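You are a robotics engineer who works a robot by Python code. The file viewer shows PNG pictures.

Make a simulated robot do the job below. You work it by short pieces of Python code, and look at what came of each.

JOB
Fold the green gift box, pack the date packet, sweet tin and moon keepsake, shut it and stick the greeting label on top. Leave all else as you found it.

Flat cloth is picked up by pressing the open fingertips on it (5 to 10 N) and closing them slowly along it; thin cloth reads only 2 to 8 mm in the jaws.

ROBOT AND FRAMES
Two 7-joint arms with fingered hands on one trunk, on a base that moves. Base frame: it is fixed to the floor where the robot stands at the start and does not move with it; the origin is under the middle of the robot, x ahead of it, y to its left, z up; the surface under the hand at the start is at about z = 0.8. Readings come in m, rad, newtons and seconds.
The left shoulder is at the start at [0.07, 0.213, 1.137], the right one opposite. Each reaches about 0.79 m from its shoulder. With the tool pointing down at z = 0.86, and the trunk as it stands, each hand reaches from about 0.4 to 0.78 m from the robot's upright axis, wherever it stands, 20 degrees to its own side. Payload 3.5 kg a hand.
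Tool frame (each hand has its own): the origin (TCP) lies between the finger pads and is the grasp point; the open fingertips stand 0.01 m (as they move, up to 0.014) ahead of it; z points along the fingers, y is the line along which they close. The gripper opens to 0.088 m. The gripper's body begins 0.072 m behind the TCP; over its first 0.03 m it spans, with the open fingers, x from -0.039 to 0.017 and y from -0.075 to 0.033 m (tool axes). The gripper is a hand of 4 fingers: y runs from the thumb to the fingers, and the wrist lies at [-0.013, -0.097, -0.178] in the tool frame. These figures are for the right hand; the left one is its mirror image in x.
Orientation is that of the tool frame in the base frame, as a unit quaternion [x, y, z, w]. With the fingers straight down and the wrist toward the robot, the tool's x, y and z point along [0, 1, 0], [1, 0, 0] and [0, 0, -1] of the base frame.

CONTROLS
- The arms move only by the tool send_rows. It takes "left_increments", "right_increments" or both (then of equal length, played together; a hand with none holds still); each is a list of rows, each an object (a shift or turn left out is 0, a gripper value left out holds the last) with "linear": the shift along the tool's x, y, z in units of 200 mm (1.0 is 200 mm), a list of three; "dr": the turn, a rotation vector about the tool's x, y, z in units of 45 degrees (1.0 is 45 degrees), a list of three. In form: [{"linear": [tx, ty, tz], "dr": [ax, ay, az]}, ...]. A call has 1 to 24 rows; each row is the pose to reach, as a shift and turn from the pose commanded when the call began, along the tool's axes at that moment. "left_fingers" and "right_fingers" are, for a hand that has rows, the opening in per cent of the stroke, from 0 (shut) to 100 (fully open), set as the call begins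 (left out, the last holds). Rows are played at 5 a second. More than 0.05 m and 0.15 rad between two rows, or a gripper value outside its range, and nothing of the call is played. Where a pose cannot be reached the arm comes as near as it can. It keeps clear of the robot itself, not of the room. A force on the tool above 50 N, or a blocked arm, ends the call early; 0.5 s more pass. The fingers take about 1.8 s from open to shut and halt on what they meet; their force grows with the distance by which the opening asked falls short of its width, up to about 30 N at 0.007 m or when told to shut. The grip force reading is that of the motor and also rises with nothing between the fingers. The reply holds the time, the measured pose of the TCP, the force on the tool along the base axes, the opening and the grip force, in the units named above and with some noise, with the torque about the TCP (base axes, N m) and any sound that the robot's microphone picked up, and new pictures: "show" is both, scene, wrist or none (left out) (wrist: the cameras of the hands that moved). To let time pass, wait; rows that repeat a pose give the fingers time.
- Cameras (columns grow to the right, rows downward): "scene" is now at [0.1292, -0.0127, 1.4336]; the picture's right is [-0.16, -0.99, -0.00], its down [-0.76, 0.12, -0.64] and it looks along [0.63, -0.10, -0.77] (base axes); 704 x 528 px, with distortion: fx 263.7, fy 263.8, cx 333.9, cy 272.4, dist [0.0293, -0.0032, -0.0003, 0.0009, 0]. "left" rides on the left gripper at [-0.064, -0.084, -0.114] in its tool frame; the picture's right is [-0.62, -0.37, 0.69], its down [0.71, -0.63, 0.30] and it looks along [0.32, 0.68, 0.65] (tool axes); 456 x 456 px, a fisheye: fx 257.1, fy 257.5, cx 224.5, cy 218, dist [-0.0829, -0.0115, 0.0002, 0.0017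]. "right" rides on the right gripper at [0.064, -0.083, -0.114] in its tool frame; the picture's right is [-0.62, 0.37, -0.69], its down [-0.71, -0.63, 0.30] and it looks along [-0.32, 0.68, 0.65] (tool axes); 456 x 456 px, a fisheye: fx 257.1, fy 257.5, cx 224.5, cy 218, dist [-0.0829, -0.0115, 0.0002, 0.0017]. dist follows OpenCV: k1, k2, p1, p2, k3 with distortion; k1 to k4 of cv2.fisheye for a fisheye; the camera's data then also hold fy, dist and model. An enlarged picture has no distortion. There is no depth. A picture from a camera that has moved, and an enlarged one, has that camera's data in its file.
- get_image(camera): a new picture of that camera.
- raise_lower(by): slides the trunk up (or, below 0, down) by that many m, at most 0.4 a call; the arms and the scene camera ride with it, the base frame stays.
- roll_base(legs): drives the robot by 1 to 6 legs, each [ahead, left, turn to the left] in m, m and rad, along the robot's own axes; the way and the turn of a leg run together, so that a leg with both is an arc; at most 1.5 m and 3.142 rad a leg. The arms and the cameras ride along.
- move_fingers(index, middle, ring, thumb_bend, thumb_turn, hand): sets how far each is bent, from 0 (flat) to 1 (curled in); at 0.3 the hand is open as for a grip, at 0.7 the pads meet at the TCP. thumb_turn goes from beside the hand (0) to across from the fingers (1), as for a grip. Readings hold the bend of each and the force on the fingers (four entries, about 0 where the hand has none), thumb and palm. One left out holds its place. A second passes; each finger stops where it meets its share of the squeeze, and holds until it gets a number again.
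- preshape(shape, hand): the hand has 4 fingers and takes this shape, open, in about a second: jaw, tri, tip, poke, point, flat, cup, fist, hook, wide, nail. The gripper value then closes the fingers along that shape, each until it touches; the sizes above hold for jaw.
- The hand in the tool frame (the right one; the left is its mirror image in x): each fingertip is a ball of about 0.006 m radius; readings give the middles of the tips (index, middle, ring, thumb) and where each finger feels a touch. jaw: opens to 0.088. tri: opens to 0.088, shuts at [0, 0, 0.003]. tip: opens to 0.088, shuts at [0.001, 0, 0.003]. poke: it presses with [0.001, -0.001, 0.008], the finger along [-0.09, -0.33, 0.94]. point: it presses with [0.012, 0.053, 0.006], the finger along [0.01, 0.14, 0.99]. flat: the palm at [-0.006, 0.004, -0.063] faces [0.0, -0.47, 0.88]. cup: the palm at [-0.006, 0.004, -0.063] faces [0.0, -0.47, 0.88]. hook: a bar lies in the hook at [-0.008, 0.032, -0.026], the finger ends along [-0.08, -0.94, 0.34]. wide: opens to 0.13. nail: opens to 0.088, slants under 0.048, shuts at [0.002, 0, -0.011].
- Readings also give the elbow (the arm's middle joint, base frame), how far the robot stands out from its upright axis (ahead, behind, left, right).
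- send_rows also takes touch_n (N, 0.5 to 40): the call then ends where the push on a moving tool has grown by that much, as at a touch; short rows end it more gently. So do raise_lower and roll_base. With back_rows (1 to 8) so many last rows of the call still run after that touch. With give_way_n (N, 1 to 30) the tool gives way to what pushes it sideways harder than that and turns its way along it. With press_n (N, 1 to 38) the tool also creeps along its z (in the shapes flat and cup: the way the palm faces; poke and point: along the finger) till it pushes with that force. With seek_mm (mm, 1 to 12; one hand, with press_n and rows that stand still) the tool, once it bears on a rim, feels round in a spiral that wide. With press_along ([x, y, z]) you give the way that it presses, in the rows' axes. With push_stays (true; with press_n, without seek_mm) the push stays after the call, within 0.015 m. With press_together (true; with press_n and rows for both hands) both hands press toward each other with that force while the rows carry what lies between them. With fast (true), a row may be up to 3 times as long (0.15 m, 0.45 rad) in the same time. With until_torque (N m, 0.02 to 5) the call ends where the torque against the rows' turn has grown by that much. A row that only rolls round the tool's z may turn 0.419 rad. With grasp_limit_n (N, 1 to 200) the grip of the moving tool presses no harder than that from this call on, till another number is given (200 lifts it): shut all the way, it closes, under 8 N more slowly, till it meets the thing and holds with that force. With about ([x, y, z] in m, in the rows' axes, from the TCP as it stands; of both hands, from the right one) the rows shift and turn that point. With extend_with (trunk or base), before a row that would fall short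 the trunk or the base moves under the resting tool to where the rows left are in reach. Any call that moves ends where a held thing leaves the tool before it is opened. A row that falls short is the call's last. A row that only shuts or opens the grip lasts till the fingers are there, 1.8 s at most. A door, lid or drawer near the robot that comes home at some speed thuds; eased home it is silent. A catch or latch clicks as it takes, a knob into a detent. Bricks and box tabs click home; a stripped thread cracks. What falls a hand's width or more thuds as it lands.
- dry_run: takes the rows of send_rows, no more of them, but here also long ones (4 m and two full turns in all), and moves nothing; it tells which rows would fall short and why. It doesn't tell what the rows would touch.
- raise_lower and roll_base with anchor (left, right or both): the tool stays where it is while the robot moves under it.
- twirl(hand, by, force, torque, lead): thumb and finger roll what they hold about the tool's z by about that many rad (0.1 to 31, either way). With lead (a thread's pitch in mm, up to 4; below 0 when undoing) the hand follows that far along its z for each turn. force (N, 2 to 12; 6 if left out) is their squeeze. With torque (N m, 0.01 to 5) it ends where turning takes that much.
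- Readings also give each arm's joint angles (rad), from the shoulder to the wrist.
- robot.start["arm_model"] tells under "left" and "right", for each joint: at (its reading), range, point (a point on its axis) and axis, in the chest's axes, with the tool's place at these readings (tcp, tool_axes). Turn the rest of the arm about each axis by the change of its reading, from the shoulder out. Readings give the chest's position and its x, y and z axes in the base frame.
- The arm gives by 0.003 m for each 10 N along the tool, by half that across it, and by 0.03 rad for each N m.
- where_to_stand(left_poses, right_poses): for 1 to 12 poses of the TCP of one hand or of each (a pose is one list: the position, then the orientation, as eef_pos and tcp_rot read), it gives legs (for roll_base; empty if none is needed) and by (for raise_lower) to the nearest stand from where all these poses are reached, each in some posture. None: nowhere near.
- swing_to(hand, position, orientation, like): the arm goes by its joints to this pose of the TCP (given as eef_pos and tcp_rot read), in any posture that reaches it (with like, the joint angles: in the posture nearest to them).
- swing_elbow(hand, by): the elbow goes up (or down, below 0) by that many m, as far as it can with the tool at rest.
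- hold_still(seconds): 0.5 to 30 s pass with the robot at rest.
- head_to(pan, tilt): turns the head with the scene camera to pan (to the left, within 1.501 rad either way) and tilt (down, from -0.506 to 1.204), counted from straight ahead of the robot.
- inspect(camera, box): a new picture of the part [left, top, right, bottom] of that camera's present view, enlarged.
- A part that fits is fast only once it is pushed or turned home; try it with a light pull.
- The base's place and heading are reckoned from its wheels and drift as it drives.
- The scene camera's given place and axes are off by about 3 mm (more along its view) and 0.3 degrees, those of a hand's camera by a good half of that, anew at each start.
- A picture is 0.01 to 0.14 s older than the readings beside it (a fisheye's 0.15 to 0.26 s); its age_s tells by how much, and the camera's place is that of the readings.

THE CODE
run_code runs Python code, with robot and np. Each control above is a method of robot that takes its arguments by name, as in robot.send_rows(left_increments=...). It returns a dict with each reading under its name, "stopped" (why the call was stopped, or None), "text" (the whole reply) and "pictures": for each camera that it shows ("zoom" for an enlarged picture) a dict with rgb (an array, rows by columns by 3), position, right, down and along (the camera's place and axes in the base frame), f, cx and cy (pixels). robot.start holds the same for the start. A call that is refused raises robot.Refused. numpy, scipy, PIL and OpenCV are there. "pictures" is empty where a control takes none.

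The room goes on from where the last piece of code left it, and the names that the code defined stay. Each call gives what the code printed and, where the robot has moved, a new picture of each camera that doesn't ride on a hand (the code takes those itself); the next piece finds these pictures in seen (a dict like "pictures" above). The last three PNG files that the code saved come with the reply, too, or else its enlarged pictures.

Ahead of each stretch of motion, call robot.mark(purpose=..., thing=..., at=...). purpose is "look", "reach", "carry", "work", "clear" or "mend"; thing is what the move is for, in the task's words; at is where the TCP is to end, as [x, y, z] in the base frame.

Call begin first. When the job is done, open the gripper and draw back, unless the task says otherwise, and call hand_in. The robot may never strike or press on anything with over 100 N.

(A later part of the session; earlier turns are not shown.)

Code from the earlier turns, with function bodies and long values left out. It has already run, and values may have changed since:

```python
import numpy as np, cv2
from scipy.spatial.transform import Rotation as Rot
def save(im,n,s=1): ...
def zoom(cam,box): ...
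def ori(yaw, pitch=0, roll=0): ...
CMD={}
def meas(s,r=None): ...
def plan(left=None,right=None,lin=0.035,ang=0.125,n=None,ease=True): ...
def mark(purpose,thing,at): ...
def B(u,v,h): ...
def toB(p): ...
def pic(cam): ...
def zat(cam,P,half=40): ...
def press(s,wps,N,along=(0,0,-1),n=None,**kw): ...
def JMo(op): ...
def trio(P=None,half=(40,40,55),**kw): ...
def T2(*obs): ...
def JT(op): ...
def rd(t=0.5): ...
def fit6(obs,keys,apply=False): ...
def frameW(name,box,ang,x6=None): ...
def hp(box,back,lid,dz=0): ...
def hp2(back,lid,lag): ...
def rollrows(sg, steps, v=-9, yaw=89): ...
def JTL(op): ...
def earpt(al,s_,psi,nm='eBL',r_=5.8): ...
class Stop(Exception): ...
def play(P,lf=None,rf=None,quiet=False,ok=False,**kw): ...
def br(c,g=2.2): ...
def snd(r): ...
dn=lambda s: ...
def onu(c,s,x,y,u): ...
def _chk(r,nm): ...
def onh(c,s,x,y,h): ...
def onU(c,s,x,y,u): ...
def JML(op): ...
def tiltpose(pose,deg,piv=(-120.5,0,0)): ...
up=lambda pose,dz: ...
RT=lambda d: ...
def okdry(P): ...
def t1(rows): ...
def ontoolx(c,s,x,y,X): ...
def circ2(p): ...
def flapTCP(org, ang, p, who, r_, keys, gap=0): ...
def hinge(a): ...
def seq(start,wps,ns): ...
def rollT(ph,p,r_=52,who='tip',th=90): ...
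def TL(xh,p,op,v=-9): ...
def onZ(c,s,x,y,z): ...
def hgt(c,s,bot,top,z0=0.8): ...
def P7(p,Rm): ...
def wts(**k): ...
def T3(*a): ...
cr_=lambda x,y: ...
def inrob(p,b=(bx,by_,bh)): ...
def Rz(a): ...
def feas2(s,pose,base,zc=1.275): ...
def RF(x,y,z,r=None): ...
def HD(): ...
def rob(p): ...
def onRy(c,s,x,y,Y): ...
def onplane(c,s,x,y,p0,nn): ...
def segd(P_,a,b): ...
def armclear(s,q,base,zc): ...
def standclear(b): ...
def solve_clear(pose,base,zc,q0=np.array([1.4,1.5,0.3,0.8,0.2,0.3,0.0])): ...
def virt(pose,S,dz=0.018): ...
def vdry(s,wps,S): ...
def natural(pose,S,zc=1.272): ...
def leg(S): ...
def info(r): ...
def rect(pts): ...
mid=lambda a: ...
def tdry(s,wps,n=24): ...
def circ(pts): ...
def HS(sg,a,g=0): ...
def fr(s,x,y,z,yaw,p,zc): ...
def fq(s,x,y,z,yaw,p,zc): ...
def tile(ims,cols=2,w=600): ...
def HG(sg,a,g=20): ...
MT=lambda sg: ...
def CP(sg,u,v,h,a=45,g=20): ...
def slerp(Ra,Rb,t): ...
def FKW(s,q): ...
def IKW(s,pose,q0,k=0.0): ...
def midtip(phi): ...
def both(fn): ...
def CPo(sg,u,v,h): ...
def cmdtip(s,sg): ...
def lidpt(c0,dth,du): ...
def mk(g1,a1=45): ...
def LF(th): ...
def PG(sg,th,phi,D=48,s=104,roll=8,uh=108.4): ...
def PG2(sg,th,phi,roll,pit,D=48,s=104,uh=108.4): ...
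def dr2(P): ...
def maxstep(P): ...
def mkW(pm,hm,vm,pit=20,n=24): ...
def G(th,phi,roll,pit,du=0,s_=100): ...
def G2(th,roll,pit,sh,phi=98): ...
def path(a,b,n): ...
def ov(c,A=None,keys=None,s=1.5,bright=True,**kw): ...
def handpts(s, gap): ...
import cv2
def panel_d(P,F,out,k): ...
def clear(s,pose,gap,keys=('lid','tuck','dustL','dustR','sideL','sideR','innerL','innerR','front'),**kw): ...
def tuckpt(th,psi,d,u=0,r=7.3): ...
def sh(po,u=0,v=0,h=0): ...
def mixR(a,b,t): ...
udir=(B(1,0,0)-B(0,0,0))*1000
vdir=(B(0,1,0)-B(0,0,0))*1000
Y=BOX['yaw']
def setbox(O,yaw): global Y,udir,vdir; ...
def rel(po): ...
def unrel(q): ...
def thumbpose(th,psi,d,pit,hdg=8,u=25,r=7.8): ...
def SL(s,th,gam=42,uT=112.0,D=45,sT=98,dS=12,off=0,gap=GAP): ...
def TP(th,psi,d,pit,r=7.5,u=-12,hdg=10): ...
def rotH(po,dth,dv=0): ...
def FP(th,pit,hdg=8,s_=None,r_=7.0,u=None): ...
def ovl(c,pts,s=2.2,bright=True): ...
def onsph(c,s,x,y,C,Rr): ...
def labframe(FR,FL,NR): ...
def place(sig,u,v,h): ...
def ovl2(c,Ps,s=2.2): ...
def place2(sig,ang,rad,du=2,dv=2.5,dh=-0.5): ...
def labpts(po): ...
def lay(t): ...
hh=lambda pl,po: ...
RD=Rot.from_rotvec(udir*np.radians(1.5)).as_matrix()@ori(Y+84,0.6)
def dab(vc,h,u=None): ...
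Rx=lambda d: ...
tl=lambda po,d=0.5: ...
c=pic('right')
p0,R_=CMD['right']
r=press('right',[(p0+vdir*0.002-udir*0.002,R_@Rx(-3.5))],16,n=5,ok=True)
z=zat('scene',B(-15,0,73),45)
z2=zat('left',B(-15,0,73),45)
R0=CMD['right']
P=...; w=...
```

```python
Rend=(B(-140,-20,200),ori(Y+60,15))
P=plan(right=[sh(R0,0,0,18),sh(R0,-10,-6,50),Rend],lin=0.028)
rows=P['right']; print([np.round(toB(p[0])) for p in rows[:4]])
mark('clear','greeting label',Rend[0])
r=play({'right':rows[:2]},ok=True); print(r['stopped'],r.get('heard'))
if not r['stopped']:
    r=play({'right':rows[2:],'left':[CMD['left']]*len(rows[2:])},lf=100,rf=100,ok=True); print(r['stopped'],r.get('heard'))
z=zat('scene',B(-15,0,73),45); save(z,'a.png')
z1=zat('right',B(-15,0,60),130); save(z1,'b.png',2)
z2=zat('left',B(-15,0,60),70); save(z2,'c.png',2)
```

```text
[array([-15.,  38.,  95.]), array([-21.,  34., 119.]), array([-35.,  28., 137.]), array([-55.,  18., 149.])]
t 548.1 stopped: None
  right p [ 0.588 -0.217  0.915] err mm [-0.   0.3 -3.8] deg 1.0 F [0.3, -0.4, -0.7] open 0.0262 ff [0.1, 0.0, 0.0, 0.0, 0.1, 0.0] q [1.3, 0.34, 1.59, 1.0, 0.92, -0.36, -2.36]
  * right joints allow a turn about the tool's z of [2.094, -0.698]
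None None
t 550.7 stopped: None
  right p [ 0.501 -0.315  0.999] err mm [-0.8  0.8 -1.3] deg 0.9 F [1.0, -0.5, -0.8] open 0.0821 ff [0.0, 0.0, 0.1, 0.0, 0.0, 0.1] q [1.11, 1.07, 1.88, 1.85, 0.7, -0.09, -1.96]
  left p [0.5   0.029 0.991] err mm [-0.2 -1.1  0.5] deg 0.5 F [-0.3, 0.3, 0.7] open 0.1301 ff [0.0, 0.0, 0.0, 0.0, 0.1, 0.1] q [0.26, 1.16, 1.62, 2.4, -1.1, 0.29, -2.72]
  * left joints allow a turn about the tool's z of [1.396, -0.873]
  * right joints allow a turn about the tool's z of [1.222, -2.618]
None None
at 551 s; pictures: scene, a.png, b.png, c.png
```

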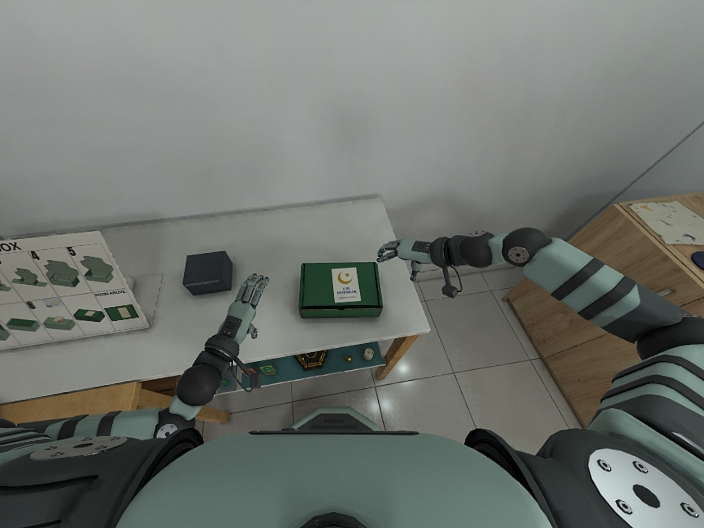

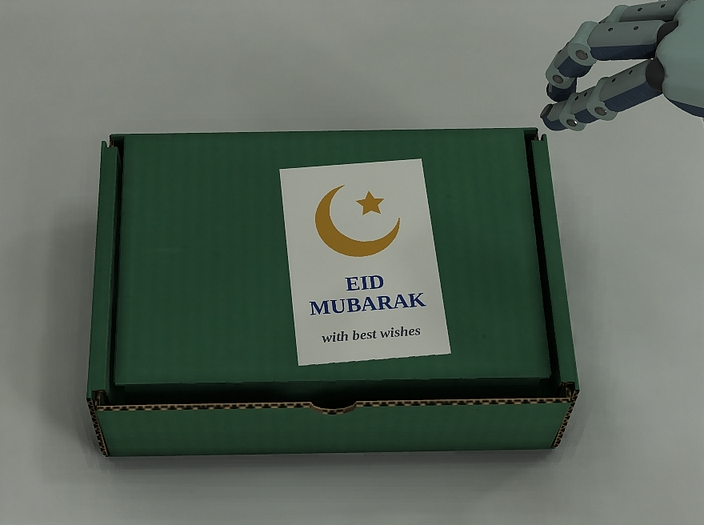

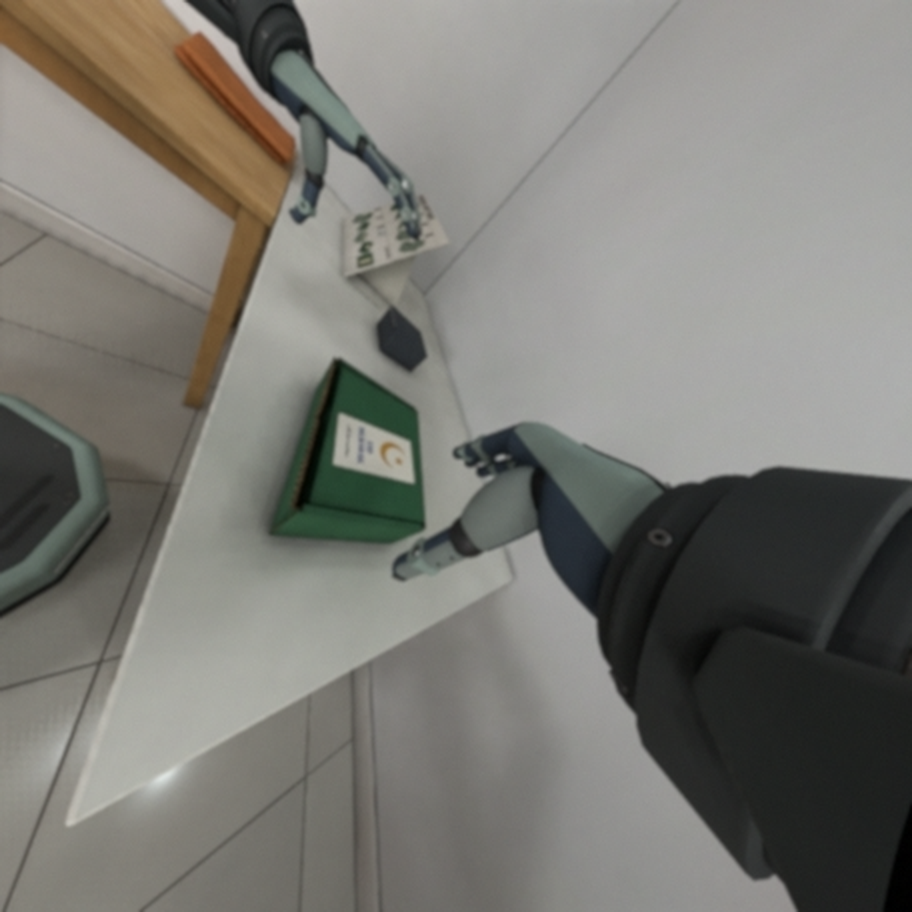

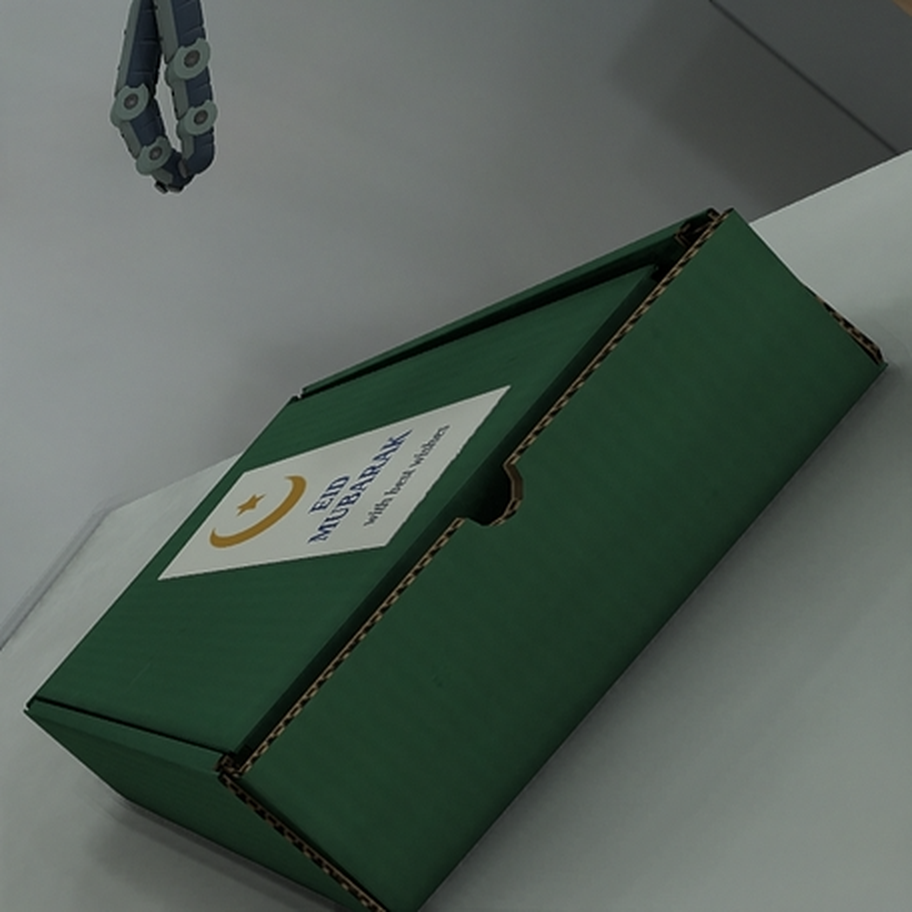

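```python
za=zat('scene',B(-15,0,73),45)
r=robot.hold_still(seconds=3); print(r['stopped'],r.get('heard'))
zb=zat('scene',B(-15,0,73),45)
g=lambda z: cv2.GaussianBlur(cv2.cvtColor(z['rgb'],cv2.COLOR_RGB2GRAY).astype(np.float32),(0,0),1.5)
print('shift px',cv2.phaseCorrelate(g(za)[150:400,250:480],g(zb)[150:400,250:480]))
save(zb,'a.png')
zc=zoom('scene',[0,225,170,352]); save(zc,'b.png',1.5)
s0=robot.start['pictures']['scene']; s1=pic('scene')
save(np.concatenate([s0['rgb'],s1['rgb']],1),'c.png')
print(np.round(r['right_elbow'],3),np.round(r['left_elbow'],3))
```

```text
None None
shift px ((0.8654486150290239, 0.2003876069269097), -0.05025035705566406)
[ 0.152 -0.519  1.207] [0.323 0.403 1.134]
at 554 s; pictures: scene, a.png, b.png, c.png
```

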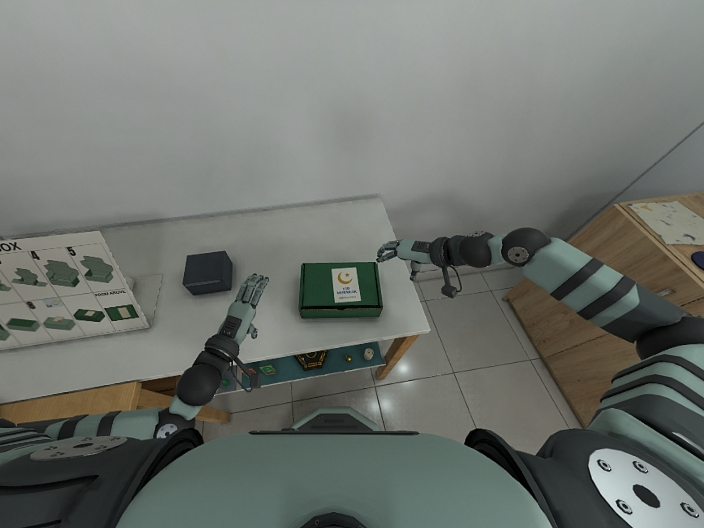

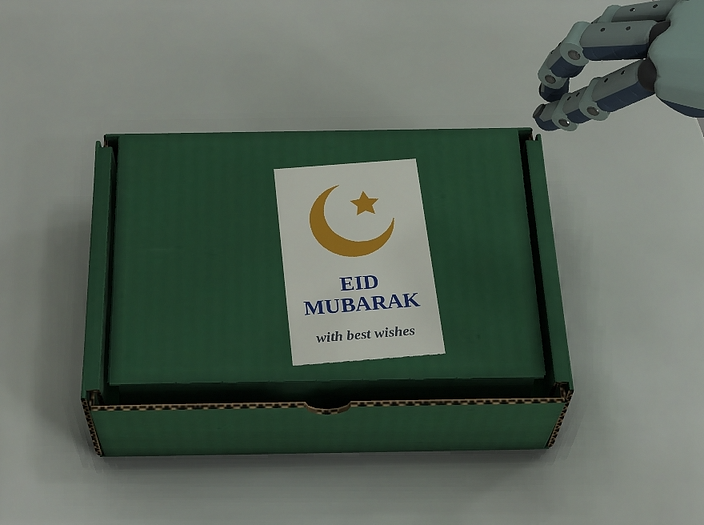

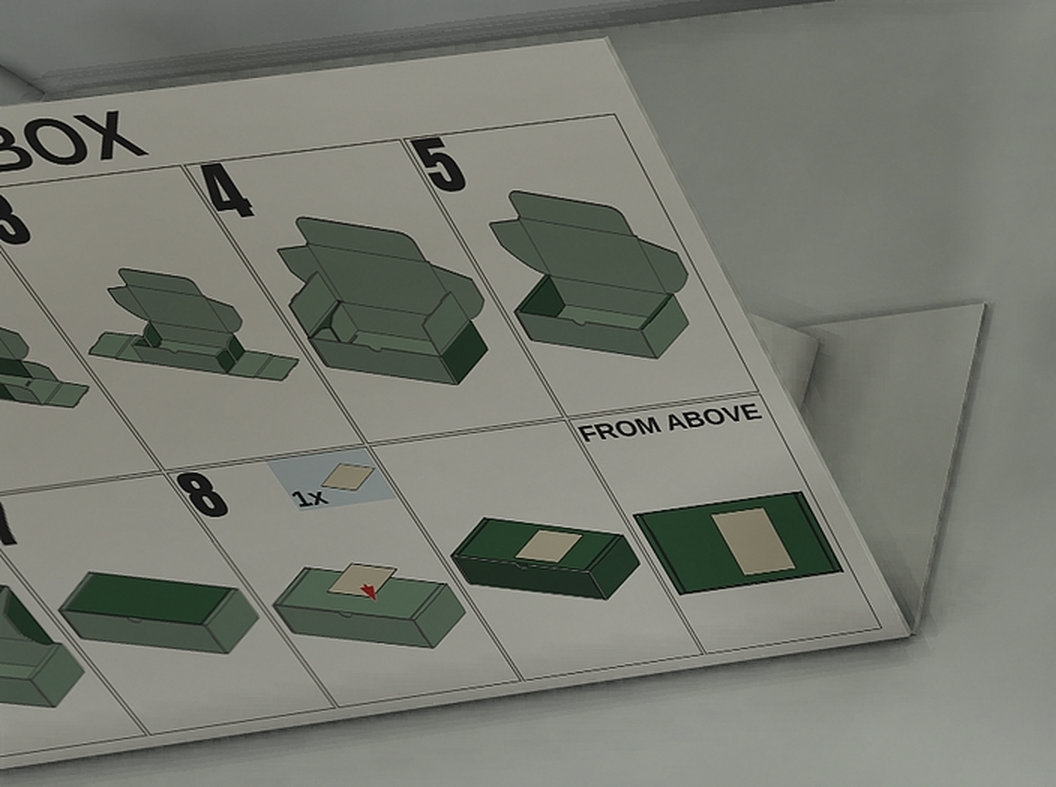

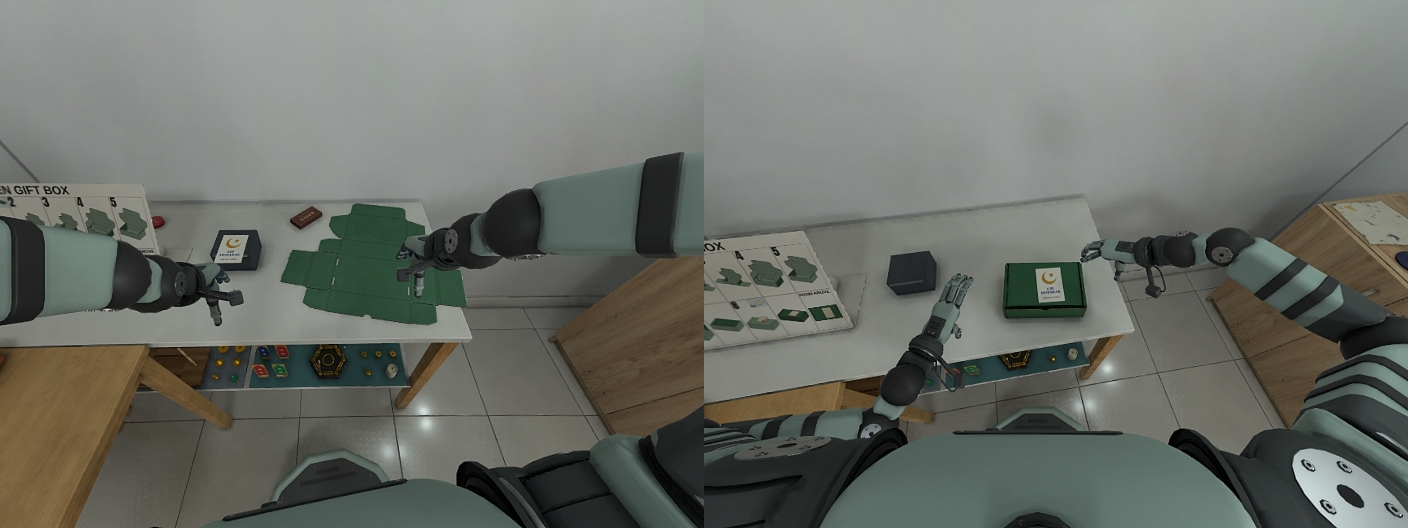

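Request:
hand_in()

```text
Handed in.
```

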